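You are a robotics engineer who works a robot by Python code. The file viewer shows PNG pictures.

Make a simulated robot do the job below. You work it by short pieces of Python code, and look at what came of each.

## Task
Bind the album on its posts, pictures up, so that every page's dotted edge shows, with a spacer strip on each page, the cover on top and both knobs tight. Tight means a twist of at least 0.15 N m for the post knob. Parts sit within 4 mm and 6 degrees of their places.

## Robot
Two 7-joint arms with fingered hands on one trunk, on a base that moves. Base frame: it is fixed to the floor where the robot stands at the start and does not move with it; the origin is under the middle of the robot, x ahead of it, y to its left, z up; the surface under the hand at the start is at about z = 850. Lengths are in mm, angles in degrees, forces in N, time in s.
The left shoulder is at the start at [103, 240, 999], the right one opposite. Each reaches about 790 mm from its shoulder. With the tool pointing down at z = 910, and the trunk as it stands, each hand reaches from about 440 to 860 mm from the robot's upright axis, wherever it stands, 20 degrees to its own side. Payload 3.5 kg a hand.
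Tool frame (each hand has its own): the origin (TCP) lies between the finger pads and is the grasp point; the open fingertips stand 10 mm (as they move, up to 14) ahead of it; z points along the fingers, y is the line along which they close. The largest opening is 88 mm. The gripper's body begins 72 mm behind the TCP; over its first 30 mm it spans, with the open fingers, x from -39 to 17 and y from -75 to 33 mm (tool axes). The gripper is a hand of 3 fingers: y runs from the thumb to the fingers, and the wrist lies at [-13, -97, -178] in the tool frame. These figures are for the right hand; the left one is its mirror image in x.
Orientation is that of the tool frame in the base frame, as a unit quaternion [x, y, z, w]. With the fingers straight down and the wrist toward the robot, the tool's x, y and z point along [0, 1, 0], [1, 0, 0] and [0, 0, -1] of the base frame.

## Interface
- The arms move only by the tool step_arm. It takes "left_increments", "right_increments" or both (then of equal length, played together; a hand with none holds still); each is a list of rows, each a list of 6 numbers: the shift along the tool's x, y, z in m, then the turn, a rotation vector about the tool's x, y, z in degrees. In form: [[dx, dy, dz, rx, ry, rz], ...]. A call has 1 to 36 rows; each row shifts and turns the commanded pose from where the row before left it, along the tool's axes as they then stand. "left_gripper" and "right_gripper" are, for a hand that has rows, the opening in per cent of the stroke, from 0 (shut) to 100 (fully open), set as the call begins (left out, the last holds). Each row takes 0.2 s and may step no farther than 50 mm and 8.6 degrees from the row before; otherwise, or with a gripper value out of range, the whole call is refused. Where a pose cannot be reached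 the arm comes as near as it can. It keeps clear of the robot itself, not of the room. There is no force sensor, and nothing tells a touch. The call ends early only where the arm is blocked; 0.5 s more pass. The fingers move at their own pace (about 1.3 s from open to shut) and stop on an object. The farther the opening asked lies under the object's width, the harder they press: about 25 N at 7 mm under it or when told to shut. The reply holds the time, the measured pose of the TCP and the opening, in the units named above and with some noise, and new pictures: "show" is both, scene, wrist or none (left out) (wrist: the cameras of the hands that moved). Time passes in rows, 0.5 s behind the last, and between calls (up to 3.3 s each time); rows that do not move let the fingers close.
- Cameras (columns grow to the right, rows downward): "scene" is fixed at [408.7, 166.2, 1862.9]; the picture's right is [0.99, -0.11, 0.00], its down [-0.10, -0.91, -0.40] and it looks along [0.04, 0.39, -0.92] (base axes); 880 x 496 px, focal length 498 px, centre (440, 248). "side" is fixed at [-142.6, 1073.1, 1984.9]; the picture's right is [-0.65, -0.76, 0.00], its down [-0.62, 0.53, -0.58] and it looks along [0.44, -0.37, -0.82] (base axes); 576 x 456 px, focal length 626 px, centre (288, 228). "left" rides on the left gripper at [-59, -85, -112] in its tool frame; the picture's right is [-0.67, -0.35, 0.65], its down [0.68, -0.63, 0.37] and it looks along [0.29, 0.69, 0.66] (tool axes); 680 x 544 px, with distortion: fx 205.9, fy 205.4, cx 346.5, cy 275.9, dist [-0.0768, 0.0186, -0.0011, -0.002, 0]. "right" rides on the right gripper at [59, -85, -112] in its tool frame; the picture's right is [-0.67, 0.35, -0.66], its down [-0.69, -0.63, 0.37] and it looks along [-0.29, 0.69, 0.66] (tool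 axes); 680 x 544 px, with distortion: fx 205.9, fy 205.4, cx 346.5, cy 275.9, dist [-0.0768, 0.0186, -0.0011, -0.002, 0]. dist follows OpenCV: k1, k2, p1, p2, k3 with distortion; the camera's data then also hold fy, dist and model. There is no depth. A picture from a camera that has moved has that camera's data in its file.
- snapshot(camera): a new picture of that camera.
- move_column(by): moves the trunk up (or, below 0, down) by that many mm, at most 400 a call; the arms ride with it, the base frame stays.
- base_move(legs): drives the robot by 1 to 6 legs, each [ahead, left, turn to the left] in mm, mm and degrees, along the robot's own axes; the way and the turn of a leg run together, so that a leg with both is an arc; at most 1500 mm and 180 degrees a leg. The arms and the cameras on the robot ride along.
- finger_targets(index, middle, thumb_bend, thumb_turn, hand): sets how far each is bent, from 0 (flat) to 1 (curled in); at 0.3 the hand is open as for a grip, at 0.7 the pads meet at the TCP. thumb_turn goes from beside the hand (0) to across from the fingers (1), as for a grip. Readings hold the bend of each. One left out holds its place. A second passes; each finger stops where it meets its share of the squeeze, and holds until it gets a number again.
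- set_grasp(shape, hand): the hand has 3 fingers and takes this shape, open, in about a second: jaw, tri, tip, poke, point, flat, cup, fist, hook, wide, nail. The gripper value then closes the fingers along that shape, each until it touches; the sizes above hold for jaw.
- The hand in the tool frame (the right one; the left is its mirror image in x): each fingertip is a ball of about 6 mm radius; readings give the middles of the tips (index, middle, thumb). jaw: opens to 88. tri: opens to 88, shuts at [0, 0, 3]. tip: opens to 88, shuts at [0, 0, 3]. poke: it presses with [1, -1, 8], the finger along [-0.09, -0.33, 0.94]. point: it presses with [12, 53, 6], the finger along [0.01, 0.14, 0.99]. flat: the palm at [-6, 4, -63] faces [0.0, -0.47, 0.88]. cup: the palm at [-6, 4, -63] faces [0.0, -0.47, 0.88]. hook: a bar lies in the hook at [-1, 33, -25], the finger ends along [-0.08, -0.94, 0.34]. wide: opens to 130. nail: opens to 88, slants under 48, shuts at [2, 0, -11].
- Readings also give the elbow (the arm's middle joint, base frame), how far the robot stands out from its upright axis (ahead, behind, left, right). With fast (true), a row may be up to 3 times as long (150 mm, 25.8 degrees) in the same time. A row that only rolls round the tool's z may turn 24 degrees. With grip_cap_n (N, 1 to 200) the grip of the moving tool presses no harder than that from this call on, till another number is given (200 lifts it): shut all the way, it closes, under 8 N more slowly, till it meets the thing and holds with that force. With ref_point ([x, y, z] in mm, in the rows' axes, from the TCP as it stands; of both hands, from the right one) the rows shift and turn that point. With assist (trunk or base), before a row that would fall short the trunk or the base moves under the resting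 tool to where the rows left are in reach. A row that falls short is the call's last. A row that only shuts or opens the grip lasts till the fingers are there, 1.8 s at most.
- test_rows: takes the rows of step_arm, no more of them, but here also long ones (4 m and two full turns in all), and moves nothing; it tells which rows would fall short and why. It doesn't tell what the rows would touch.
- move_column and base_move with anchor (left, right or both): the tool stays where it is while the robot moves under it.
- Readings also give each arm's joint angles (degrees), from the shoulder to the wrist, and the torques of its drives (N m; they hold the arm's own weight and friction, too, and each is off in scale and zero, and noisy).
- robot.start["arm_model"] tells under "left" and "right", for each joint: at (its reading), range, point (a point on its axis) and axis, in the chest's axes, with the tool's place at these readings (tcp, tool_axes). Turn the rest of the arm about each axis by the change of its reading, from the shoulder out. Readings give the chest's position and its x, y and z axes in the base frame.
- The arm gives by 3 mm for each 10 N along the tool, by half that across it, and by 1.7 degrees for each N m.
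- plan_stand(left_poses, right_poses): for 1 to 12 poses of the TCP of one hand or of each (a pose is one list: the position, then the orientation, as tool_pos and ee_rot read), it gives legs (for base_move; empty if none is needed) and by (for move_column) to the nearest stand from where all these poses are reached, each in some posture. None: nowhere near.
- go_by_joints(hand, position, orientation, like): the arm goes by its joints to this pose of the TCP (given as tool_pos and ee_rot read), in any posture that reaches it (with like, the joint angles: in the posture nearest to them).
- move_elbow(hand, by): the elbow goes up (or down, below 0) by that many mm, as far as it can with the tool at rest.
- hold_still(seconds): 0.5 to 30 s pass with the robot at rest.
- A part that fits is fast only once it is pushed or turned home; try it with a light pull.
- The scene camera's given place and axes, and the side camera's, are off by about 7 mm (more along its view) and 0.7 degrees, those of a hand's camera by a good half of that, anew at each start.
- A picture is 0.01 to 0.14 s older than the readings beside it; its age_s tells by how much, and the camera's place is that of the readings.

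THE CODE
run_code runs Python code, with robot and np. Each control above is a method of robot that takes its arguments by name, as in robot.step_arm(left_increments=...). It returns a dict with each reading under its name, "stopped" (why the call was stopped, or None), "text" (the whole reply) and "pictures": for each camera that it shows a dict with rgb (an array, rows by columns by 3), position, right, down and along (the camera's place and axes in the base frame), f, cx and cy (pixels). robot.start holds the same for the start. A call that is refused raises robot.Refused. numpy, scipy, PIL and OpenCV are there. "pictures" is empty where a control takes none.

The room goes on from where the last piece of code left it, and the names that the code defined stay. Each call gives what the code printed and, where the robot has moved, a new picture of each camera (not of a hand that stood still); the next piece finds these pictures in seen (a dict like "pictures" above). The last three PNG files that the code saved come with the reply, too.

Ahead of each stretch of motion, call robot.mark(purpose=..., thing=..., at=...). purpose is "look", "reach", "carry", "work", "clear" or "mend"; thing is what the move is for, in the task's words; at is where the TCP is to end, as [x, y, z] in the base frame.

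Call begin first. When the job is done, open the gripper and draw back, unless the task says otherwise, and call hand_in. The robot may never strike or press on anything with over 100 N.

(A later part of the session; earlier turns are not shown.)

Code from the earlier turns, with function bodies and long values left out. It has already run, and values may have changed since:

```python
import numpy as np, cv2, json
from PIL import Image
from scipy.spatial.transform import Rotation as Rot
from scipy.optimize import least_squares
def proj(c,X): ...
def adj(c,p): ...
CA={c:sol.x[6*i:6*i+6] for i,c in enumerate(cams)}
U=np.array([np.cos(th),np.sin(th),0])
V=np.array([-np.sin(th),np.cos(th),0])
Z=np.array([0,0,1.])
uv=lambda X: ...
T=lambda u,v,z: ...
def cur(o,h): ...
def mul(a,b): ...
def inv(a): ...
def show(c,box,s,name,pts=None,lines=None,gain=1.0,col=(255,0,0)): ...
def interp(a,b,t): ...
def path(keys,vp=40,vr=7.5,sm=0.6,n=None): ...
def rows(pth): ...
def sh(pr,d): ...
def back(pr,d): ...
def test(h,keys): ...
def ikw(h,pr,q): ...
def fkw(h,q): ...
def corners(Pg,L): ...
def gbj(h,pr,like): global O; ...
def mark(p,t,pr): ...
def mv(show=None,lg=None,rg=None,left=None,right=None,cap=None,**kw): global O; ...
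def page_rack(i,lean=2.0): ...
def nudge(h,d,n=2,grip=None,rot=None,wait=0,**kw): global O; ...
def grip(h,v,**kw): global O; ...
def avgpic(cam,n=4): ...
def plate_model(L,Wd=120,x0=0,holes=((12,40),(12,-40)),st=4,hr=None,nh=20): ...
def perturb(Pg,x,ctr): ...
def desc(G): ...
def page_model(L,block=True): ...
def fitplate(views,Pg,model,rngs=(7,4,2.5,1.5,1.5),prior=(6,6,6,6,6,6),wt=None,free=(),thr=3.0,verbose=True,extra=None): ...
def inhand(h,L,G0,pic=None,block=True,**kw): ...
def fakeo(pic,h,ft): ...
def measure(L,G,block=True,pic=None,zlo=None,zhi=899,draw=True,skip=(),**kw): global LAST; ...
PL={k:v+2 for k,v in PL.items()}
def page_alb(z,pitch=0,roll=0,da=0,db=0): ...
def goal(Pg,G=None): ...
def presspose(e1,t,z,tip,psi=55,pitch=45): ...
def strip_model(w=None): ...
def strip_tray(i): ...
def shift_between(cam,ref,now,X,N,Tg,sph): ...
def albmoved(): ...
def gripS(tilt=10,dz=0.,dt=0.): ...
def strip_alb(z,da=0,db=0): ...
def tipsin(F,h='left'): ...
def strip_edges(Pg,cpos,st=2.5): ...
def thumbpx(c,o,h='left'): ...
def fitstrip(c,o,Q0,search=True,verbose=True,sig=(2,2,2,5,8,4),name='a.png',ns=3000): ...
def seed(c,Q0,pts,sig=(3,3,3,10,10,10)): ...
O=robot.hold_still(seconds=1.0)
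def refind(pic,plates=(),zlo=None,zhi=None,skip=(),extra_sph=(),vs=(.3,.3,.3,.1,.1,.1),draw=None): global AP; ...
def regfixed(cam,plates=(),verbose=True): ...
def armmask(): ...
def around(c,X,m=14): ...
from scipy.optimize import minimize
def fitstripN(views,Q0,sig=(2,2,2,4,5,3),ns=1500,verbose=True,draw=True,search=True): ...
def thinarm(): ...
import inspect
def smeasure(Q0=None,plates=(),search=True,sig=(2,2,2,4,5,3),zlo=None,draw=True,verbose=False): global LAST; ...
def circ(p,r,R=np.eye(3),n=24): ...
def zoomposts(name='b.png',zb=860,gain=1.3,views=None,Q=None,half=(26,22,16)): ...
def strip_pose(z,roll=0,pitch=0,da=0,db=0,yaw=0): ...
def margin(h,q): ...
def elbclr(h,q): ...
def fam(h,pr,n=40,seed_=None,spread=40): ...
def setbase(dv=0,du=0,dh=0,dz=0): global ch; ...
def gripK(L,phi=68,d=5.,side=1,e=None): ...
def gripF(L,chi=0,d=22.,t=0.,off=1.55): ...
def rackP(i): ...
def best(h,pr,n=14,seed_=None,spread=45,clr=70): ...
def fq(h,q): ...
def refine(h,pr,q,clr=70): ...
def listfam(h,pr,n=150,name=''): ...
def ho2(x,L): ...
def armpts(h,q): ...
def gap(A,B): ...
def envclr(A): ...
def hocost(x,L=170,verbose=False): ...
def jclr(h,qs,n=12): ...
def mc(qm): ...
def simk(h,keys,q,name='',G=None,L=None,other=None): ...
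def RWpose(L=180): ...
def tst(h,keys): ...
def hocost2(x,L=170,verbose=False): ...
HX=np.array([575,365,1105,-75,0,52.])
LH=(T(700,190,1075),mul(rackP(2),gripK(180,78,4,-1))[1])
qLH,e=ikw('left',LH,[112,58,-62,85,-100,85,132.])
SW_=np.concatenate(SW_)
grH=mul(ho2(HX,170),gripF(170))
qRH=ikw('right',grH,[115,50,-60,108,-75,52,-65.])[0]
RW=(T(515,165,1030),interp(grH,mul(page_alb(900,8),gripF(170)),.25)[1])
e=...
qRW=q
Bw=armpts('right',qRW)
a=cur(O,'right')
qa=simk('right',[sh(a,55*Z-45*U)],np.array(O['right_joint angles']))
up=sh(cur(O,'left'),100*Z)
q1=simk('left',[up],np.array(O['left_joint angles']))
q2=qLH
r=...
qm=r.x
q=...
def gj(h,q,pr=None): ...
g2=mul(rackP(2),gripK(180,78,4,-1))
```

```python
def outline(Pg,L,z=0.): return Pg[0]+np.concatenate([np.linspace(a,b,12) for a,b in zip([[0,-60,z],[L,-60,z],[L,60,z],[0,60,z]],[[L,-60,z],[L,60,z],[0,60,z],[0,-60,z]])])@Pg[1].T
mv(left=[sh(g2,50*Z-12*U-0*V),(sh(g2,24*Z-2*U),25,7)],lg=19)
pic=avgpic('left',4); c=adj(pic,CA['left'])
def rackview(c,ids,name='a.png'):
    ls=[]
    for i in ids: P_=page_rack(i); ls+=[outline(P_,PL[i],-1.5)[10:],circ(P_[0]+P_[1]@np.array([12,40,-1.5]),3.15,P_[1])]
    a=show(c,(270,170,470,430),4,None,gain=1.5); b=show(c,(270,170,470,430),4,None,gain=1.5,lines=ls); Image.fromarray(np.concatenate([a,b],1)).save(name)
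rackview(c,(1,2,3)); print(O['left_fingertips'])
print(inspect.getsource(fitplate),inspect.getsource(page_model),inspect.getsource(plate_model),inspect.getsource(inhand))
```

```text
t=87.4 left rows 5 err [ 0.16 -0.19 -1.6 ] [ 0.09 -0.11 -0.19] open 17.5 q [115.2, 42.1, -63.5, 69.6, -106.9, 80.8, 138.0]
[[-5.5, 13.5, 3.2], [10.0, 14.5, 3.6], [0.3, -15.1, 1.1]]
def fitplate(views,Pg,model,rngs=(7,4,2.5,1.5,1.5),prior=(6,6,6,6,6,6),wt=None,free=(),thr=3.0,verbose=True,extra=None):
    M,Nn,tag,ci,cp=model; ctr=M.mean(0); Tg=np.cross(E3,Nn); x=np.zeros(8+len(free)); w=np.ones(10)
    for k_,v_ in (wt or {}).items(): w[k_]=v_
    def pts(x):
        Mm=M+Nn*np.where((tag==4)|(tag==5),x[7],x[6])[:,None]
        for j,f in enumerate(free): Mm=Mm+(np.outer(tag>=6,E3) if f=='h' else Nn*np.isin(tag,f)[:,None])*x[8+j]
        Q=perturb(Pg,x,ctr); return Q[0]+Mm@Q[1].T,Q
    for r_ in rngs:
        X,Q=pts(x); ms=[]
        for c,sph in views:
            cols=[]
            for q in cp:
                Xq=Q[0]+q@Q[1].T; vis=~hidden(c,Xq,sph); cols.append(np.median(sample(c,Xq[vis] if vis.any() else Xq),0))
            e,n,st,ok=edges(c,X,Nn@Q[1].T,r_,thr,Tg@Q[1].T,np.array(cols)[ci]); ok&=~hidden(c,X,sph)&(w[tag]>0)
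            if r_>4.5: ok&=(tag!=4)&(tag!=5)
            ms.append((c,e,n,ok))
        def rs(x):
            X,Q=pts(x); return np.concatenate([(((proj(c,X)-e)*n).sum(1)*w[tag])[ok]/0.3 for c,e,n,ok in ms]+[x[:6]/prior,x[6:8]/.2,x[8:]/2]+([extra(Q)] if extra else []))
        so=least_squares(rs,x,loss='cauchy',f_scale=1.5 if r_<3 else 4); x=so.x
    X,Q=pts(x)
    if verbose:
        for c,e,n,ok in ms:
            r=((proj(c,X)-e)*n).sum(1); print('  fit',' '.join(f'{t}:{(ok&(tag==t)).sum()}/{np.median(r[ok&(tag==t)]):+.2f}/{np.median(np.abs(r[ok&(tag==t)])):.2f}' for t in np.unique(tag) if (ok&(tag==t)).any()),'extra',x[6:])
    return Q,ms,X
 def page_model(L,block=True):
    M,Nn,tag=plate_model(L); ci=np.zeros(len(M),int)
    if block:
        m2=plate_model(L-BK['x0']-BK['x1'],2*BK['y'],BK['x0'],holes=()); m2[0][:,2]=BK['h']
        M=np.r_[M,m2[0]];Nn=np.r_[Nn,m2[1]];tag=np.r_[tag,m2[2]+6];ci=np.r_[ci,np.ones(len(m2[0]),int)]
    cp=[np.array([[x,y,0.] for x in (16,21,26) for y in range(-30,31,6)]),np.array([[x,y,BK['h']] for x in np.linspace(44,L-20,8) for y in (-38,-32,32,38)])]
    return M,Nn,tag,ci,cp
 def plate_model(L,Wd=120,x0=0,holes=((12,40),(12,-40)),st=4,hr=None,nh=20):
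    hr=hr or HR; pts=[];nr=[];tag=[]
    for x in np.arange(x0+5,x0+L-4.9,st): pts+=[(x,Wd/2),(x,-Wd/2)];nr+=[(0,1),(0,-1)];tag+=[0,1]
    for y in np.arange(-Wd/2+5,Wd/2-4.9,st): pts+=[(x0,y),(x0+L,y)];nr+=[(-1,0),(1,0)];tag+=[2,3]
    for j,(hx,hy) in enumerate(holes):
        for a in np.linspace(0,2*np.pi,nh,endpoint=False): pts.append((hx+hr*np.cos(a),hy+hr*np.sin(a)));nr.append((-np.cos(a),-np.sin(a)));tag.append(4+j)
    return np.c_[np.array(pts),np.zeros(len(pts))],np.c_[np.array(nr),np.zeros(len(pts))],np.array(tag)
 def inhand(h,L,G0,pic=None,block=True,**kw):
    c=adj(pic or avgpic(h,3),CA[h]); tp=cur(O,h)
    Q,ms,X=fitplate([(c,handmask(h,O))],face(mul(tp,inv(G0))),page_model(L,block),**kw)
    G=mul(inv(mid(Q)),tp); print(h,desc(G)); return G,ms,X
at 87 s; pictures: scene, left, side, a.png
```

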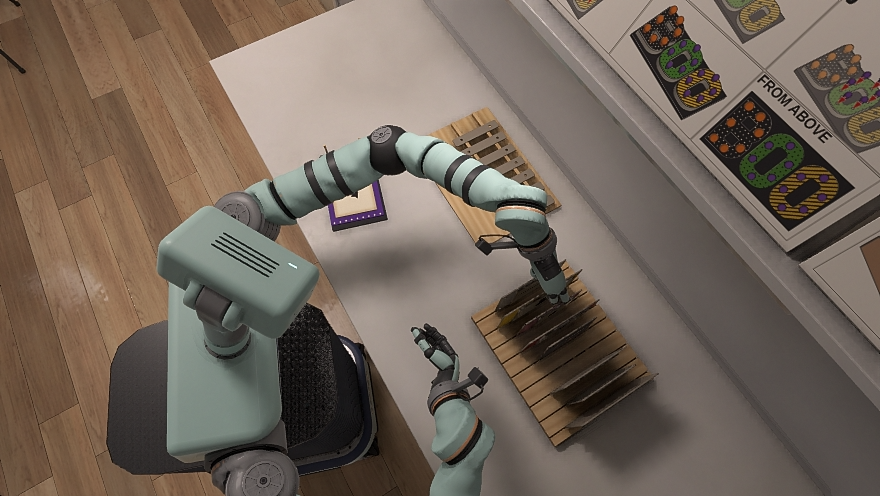

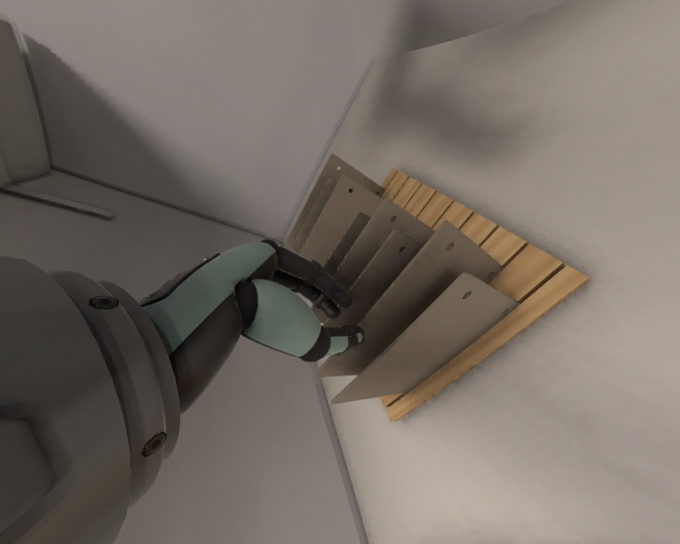

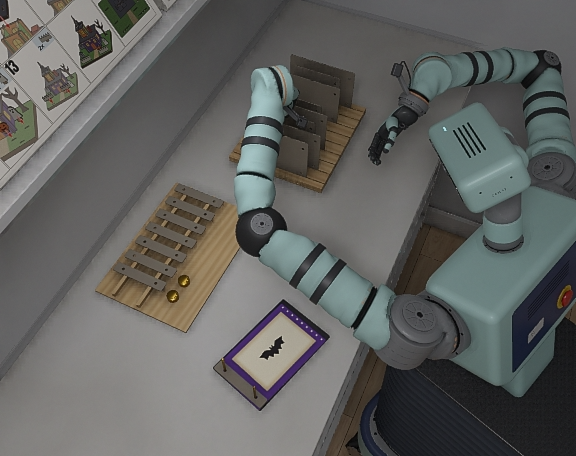

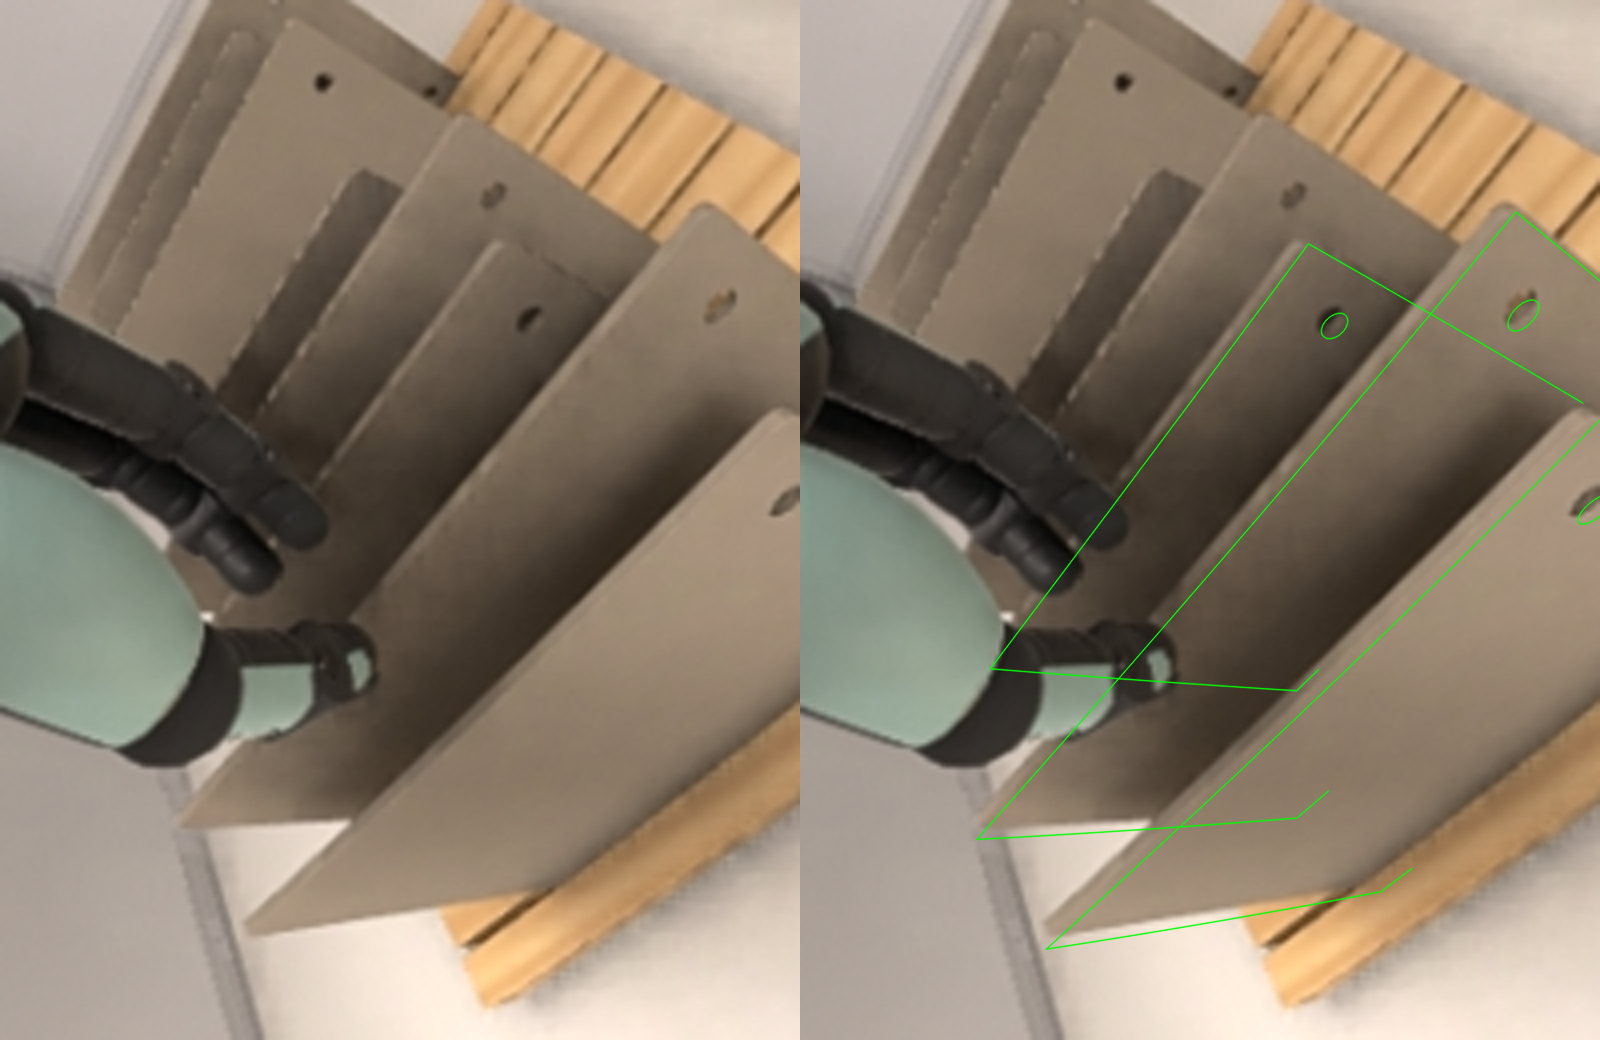

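```python
def cp(x,y,x0=270,y0=170,s=4): return np.array([(x+.5)/s-.5+x0,(y+.5)/s-.5+y0])
def pgpt(i,x,y,z=-1.5): P_=page_rack(i); return P_[0]+P_[1]@np.array([x,y,z])
obs=[(pgpt(2,12,40),cp(720,305)),(pgpt(2,180,60),cp(180,829)),(pgpt(1,12,40),cp(786,502)),(pgpt(1,150,60),cp(246,938)),(pgpt(3,12,40),cp(529,319)),(pgpt(4,12,40),cp(494,193))]
for sel in ([0,1],[2,3],[0,1,2,3,4,5]):
    so=least_squares(lambda d:np.concatenate([proj(c,np.array([obs[k][0]+T(*d)]))[0]-obs[k][1] for k in sel]),np.zeros(3)); print(so.x,so.fun.round(1))
```

```text
[-0.97 -2.22 -0.96] [ 0.1  0.1 -0.2 -0.2]
[ 0.33 -2.17 -1.1 ] [-0. -0.  0.  0.]
[-0.57 -2.06 -0.35] [-0.5  0.5 -0.9  0.2  0.7 -1.1 -0.1 -0.2  0.6 -0.1 -0.1  1.2]
at 87 s; pictures: none, as the robot has not moved
```

```python
DL=T(-.6,-2.2,-.8); g2=sh(mul(rackP(2),gripK(180,78,4,-1)),DL); mark('reach','page (second longest)',g2)
mv(left=[(g2,12,5)]); print(uv(cur(O,'left')[0]),uv(g2[0]))
```

```text
t=88.6 left rows 4 err [-0.73 -0.21  1.8 ] [-0.42  0.38  0.21] open 17.3 q [112.4, 42.3, -63.4, 71.9, -108.0, 77.9, 139.4]
[755.99 119.17 972.5 ] [756.72 119.38 970.7 ]
at 89 s; pictures: scene, left, side
```

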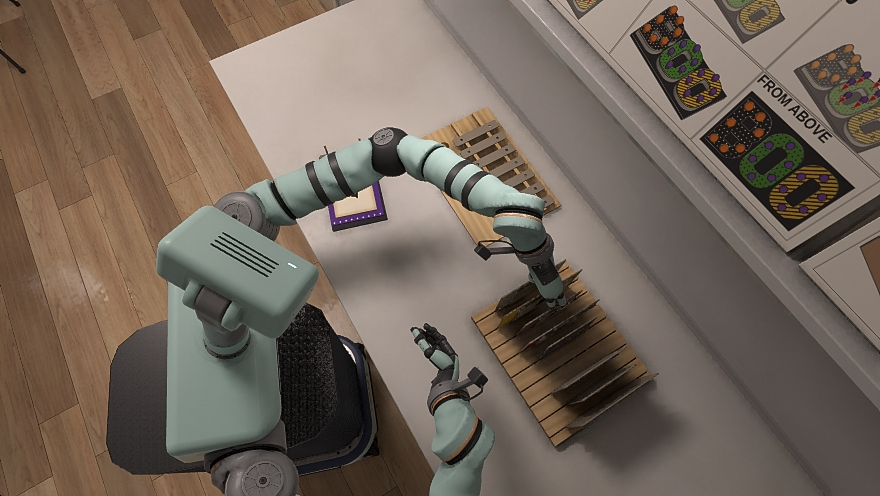

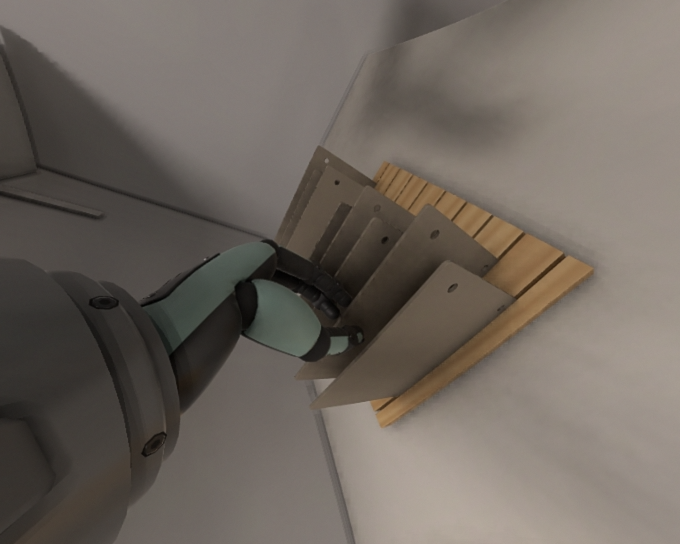

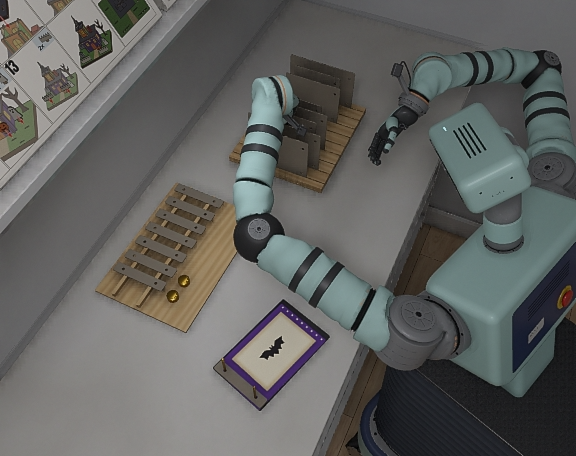

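```python
nudge('left',-2.0*Z,n=1); grip('left',0)
gK=cur(O,'left'); H_=ho2(HX,180); GK=gripK(180,78,4,-1); mark('carry','page (second longest)',mul(H_,GK))
mv(left=[(sh(gK,24*Z+1*V),12,5)]); print(O['left_fingertips'],O['left_bend'])
pic=avgpic('left',4); c=adj(pic,CA['left']); Pg=mul(cur(O,'left'),inv(GK))
def pageview(c,Pg,L,z,name='a.png',gain=1.4):
    X=outline(Pg,L,z); p=proj(c,X); box=(*(p.min(0)-15),*(p.max(0)+15)); s=min(950/(box[2]-box[0]),950/(box[3]-box[1]))
    ls=[X]+[circ(Pg[0]+Pg[1]@np.array([12,t,z]),3.15,Pg[1]) for t in(-40,40)]
    Image.fromarray(np.concatenate([show(c,box,s,None,gain=gain),show(c,box,s,None,gain=gain,lines=ls)],1)).save(name)
pageview(c,Pg,180,-1.5)
```

```text
t=89.2 None moved [ 0.55 -0.48 -2.4 ] at [756.54 118.69 970.1 ] open 16.2 [[-5.5, 13.5, 3.2], [9.3, 13.2, 3.4], [0.3, -15.1, 1.1]]
t=90.7 None [758.01 117.57 970.5 ] open 0.1 [[-3.7, 1.8, 1.8], [10.4, 3.5, 3.7], [-1.5, -5.2, 2.1]] [0.71, 0.71, 0.69, 1.0]
t=91.9 left rows 4 err [-1.49  1.02 -1.5 ] [0.11 0.02 0.01] open 0.1 q [115.0, 41.9, -63.3, 69.5, -107.0, 80.3, 137.6]
[[-4.2, 3.6, 1.8], [10.2, 3.0, 1.2], [-1.5, -5.2, 2.6]] [0.71, 0.71, 0.69, 1.0]
at 92 s; pictures: scene, left, side, a.png
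```

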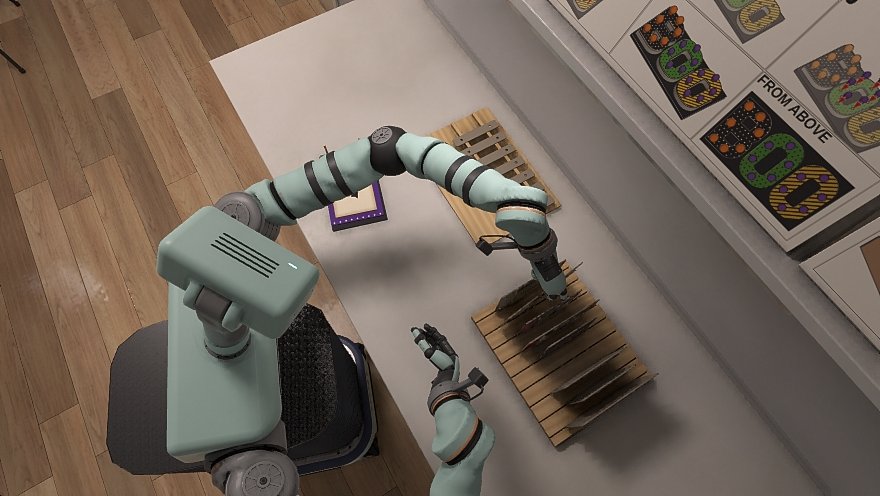

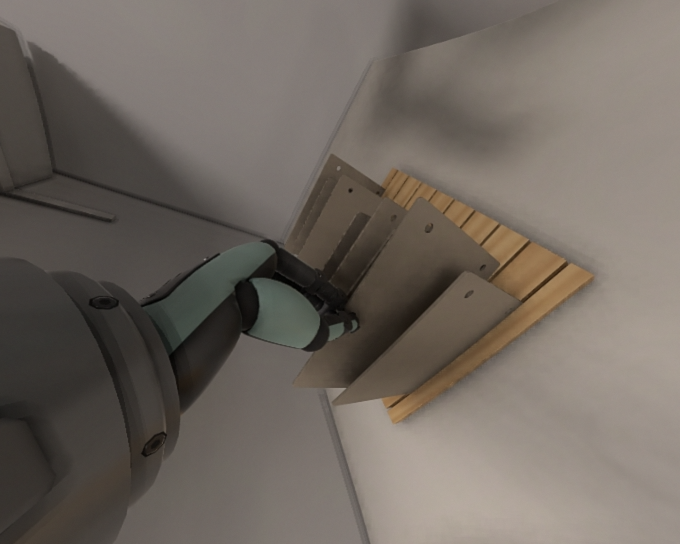

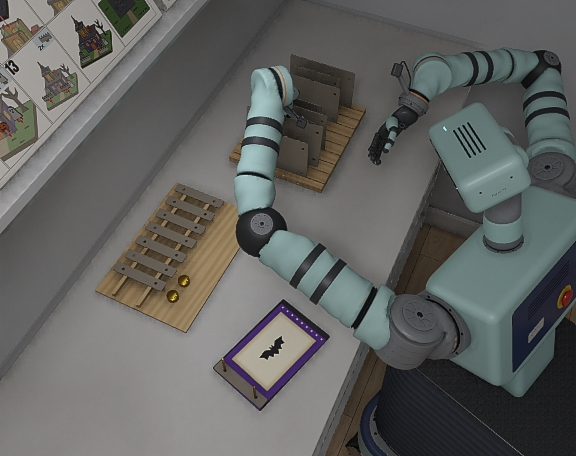

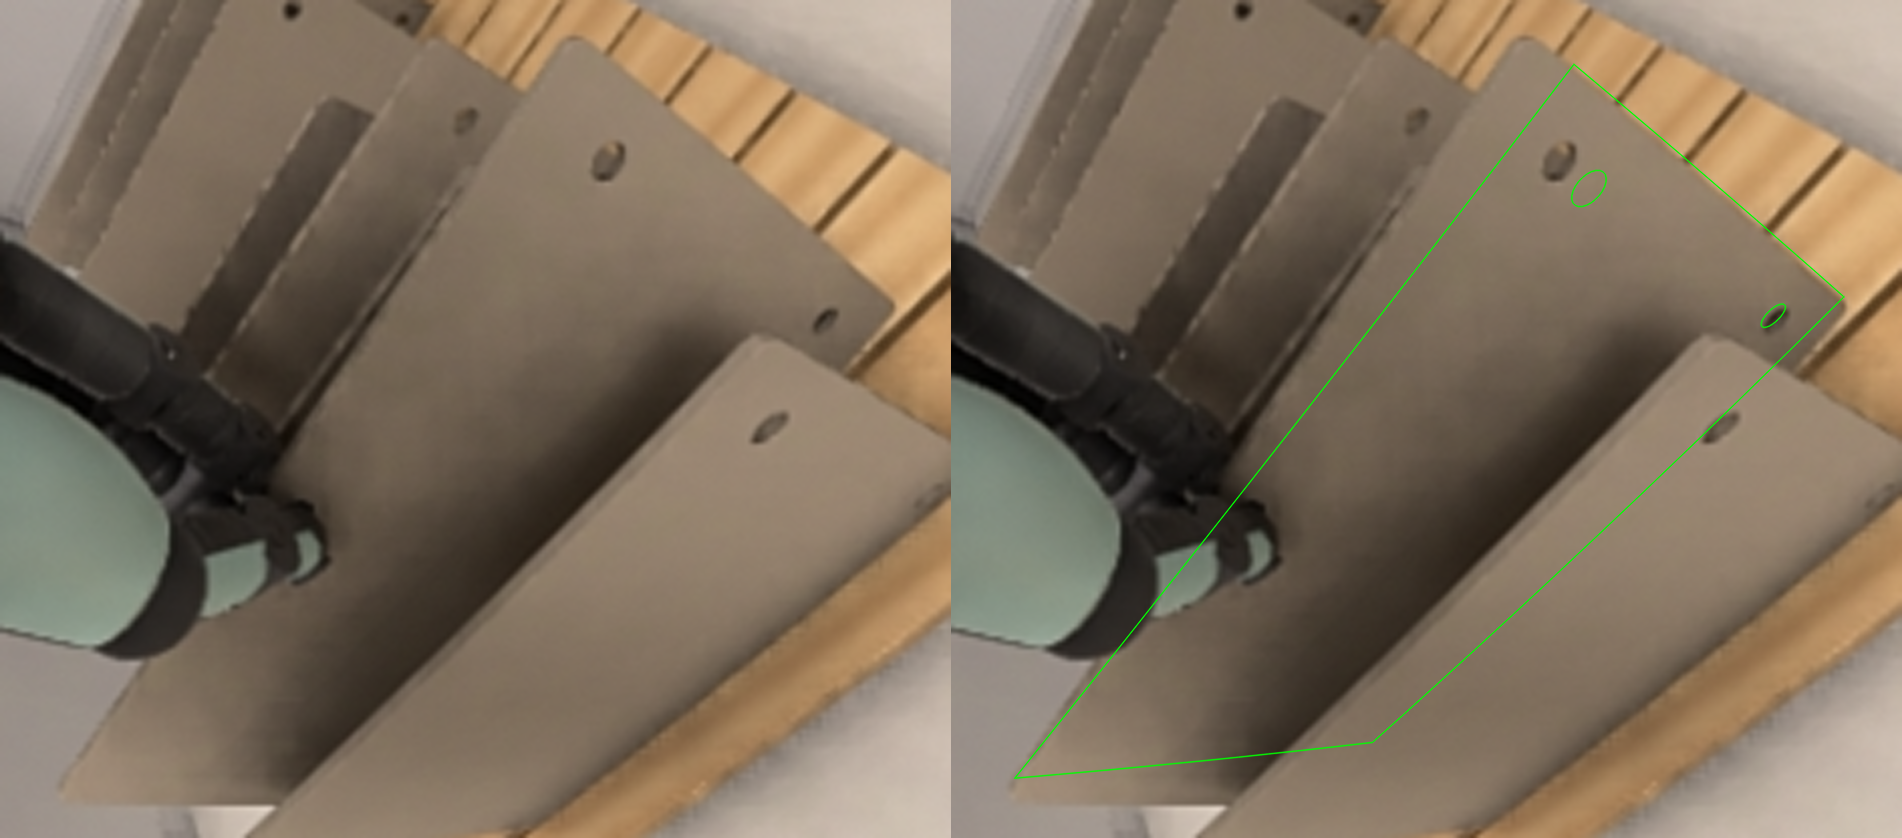

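```python
def pvbox(c,Pg,L,z):
    p=proj(c,outline(Pg,L,z)); box=(*(p.min(0)-15),*(p.max(0)+15)); s=min(950/(box[2]-box[0]),950/(box[3]-box[1])); return max(int(round(box[0])),0),max(int(round(box[1])),0),s
def pnp(c,Pg,M,px,ctr,sig=(3,3,3,6,6,6)):
    M=np.array(M,float); f=lambda x:(lambda Q:np.r_[(proj(c,Q[0]+M@Q[1].T)-px).ravel()/.5,x/sig])(perturb(Pg,x,np.array(ctr,float)))
    so=least_squares(f,np.zeros(6)); print('  pnp',so.x.round(1),'res',(so.fun[:-6]*.5).round(1)); return perturb(Pg,so.x,np.array(ctr,float))
x0,y0,s=pvbox(c,Pg,180,-1.5); px=np.array([cp(x,y,x0,y0,s) for x,y in((608,161),(825,320),(896,305),(58,803))])
Pk=pnp(c,Pg,[(12,40,-1.5),(12,-40,-1.5),(0,-60,-1.5),(180,60,-1.5)],px,GK[0]); GKm=mul(inv(Pk),cur(O,'left')); print(desc(GKm),desc(GK)); print([uv(x).round(1) for x in corners(Pk,180)]); pageview(c,Pk,180,-1.5)
```

```text
  pnp [-1.1  1.   1.8  6.6  5.9  1.1] res [ 0.1  0.1 -0.4 -0.   0.3 -0.  -0.   0. ]
pos [96.2 54.8 -1.5] z_tool [ 0.18 -0.97  0.13] y_tool [-0.1   0.12  0.99] pos [95. 56.  0.] z_tool [ 0.21 -0.98  0.  ] y_tool [0. 0. 1.]
[array([663.1, 121.6, 875.9]), array([842.2, 139.1, 881.3]), array([ 839.9,  125.6, 1000.6]), array([660.9, 108.1, 995.2])]
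at 92 s; pictures: a.png
```

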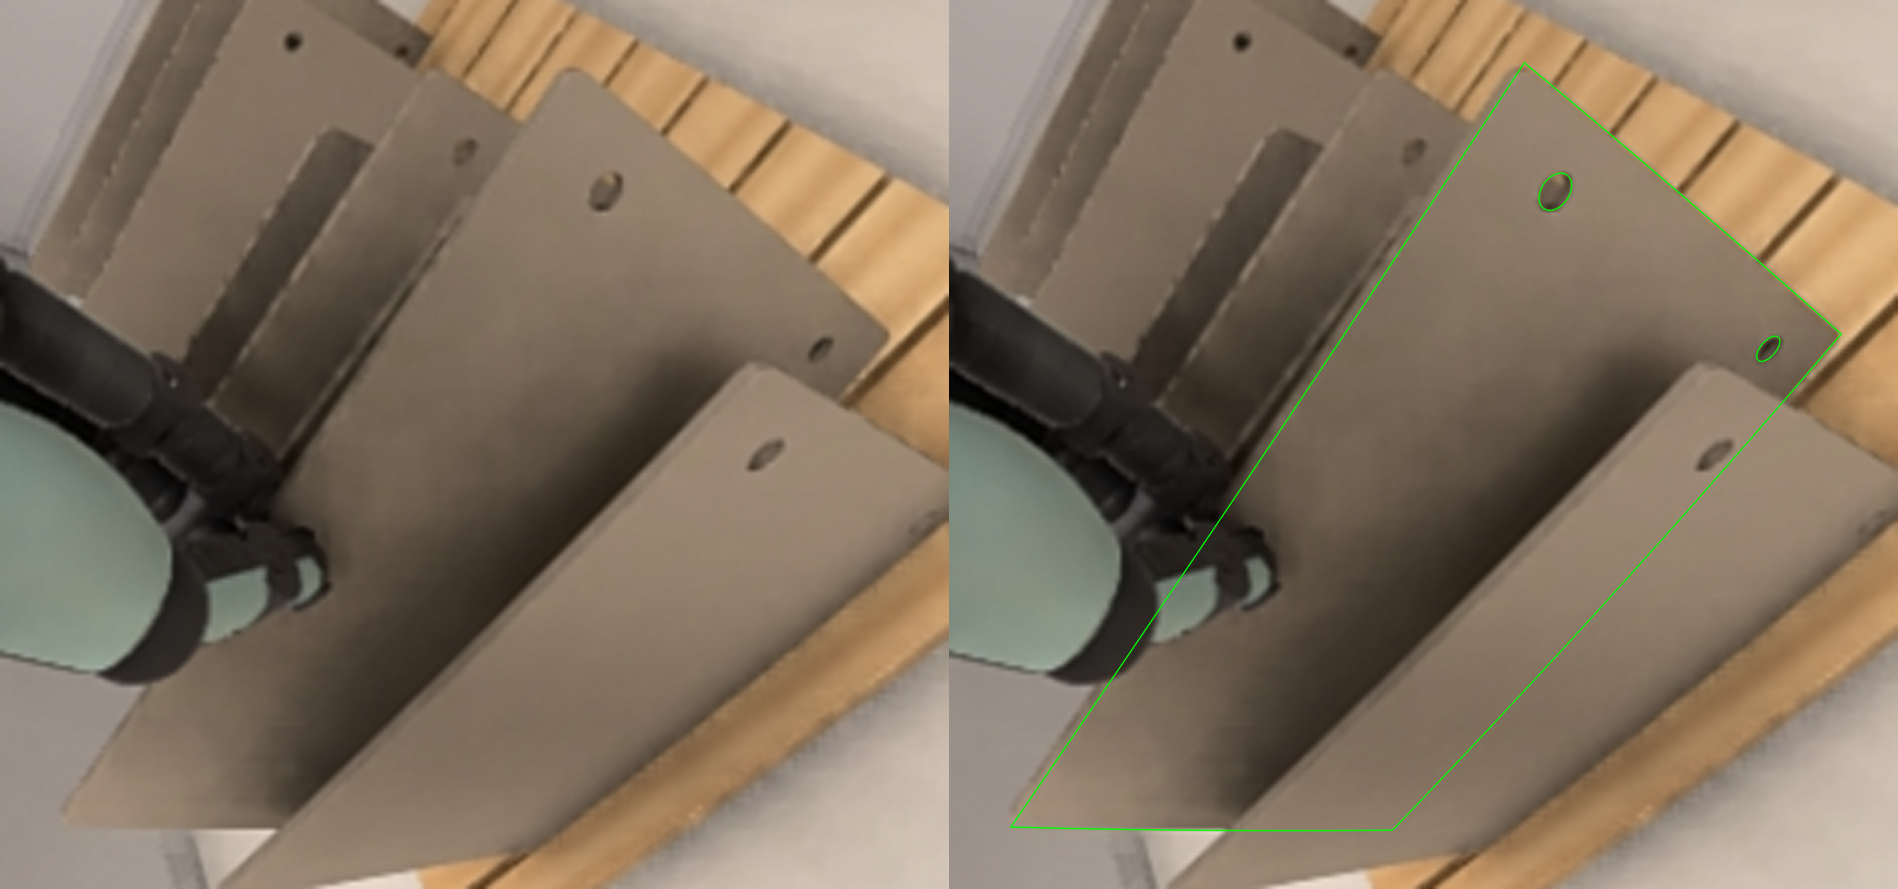

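```python
Pv=sh(rackP(2),DL); 
kl=[(mul(sh(Pv,70*Z-12*U+1*V),GKm),28,5),mul(sh(Pv,140*Z-45*U+2*V),GKm),mul(sh(Pv,165*Z-75*U+45*V),GKm),mul(H_,GKm)]
GF=gripF(180); gr=mul(H_,GF); pre=back(gr,62)
q=simk('left',kl,np.array(O['left_joint angles']),'ho',GKm,180,armpts('right',np.array(O['right_joint angles']))); test('left',kl); test('right',[pre,gr])
for pr in path([cur(O,'left')]+kl)[::2]: cz=np.array([uv(x) for x in corners(mul(pr,inv(GKm)),180)]); print(cz.round().tolist())
```

```text
l ho         rows 19 [87, 56, -24, 74, -50, 132, 70] minmargin 32 err 0.3 env 86 dq 6 gap 56
Traceback (most recent call last):
  File "code105", line 4, in <module>
    q=simk('left',kl,np.array(O['left_joint angles']),'ho',GKm,180,armpts('right',np.array(O['right_joint angles']))); test('left',kl); test('right',[pre,gr])
                                                                                                                       ~~~~^^^^^^^^^^^
  File "code20", line 32, in test
    r=robot.test_rows(**{h+'_increments':rows([cur(O,h)]+keys)}); print(r['text'].split('\n')[0])
                                         ~~~~^^^^^^^^^^^^^^^^^
  File "code20", line 23, in rows
    def rows(pth): return [[float(x) for x in row(pth[i],pth[i+1])] for i in range(len(pth)-1)]
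                                              ~~~^^^^^^^^^^^^^^^^^
  File "code10", line 4, in row
    return list(a[1].T@(b[0]-a[0])/1000)+list(np.degrees(Rot.from_matrix(a[1].T@b[1]).as_rotvec()))
                        ~~~~^~~~~
ValueError: setting an array element with a sequence. The requested array has an inhomogeneous shape after 2 dimensions. The detected shape was (2, 3) + inhomogeneous part.
at 92 s; pictures: none, as the robot has not moved
```

```python
def test(h,keys):
    p=path([cur(O,h)]+keys); k=int(np.ceil((len(p)-1)/36)); p=p[:-1][::k]+[p[-1]]
    r=robot.test_rows(**{h+'_increments':rows(p)}); s=r['text'].split('\n')[0]; print(h,s[:260]); return s.startswith('every')
test('left',kl); test('right',[pre,gr])
for pr in path([cur(O,'left')]+kl)[::2]: cz=np.array([uv(x) for x in corners(mul(pr,inv(GKm)),180)]); print(cz.round().astype(int).tolist())
```

```text
left every row is in reach
right every row is in reach
[[663, 122, 876], [842, 139, 881], [840, 126, 1001], [661, 108, 995]]
[[652, 121, 913], [832, 126, 914], [832, 122, 1034], [652, 117, 1033]]
[[624, 123, 978], [804, 123, 978], [804, 123, 1098], [624, 123, 1098]]
[[588, 163, 1017], [768, 159, 1015], [770, 161, 1135], [590, 165, 1137]]
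[[566, 204, 1030], [742, 168, 1015], [755, 181, 1133], [579, 218, 1148]]
[[548, 246, 1040], [711, 174, 1015], [739, 198, 1130], [576, 270, 1154]]
[[533, 291, 1049], [676, 185, 1021], [720, 217, 1128], [577, 322, 1156]]
[[521, 337, 1057], [638, 203, 1032], [698, 236, 1130], [581, 371, 1155]]
[[512, 384, 1063], [599, 227, 1046], [674, 259, 1134], [588, 416, 1151]]
[[507, 429, 1067], [561, 258, 1064], [650, 284, 1140], [595, 456, 1144]]
at 92 s; pictures: scene, side
```

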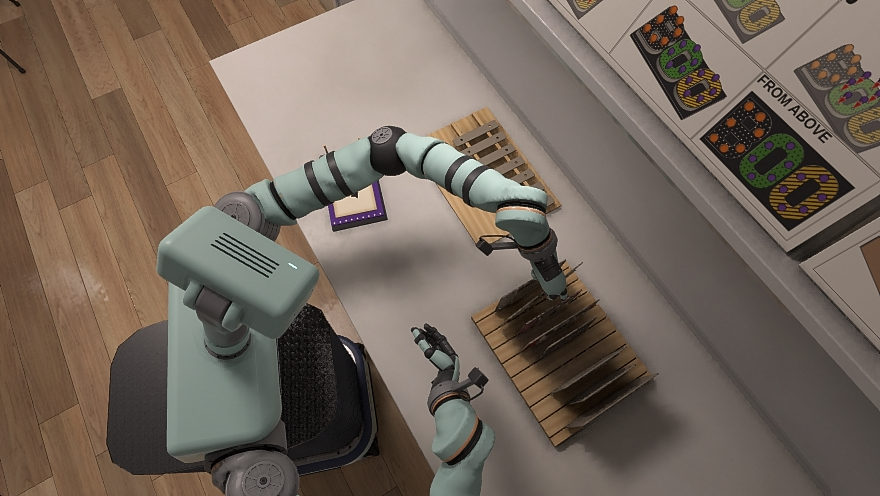

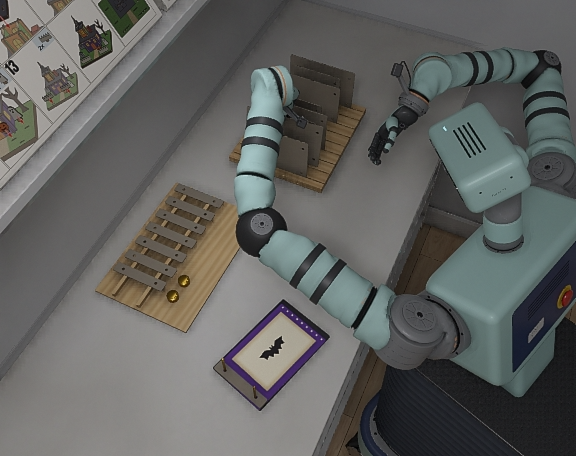

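```python
def play(left=None,right=None,dl=0,dr=0,lg=None,rg=None,cap=None,endl=None,endr=None):
    """each hand at its own pace; dl, dr: rows of delay (negative: rows before the other's end)"""
    global O
    pp={h:path([cur(O,h)]+k) for h,k in(('left',left),('right',right)) if k}; rr={h:rows(p) for h,p in pp.items()}; d=dict(left=dl,right=dr)
    for h in rr:
        o_='left' if h=='right' else 'right'
        if d[h]<0: d[h]=max(0,len(rr[o_])+d[h])
    rr={h:[[0.]*6]*d[h]+r for h,r in rr.items()}; N=max(len(r) for r in rr.values()); rr={h:r+[[0.]*6]*(N-len(r)) for h,r in rr.items()}
    for s0 in range(0,N,36):
        a={h+'_increments':r[s0:s0+36] for h,r in rr.items()}
        if s0==0:
            if lg is not None:a['left_gripper']=lg
            if rg is not None:a['right_gripper']=rg
            if cap:a['grip_cap_n']=cap
        O=robot.step_arm(**a)
        if O['stopped']: print('STOPPED',O['stopped']); break
    for h,p in pp.items():
        c=cur(O,h); print(f't={O["t"]} {h} rows {len(p)-1}/{N} err',uv(c[0]-p[-1][0]).round(1),np.degrees(Rot.from_matrix(p[-1][1].T@c[1]).as_rotvec()).round(1),'open',O[h+'_opening'],'q',np.round(O[h+'_joint angles']).astype(int).tolist())
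    if 'short' in O['text']: print([l for l in O['text'].split('\n') if 'short' in l])
play(left=kl,right=[pre],dr=-2)
picR=avgpic('right',4); cR=adj(picR,CA['right']); Pg=mul(cur(O,'left'),inv(GKm)); pageview(cR,Pg,180,1.5,gain=1.2)
```

```text
t=97.3 left rows 19/22 err [-0.3 -1.4  1.7] [-0.2 -0.1 -0.6] open 0.1 q [86, 56, -23, 76, -48, 129, 72]
t=97.3 right rows 5/22 err [-0.3  0.6 -0.8] [-0.1  0.1 -0.1] open 25.4 q [106, 53, -51, 96, -68, 69, -97]
at 97 s; pictures: scene, right, left, side, a.png
```

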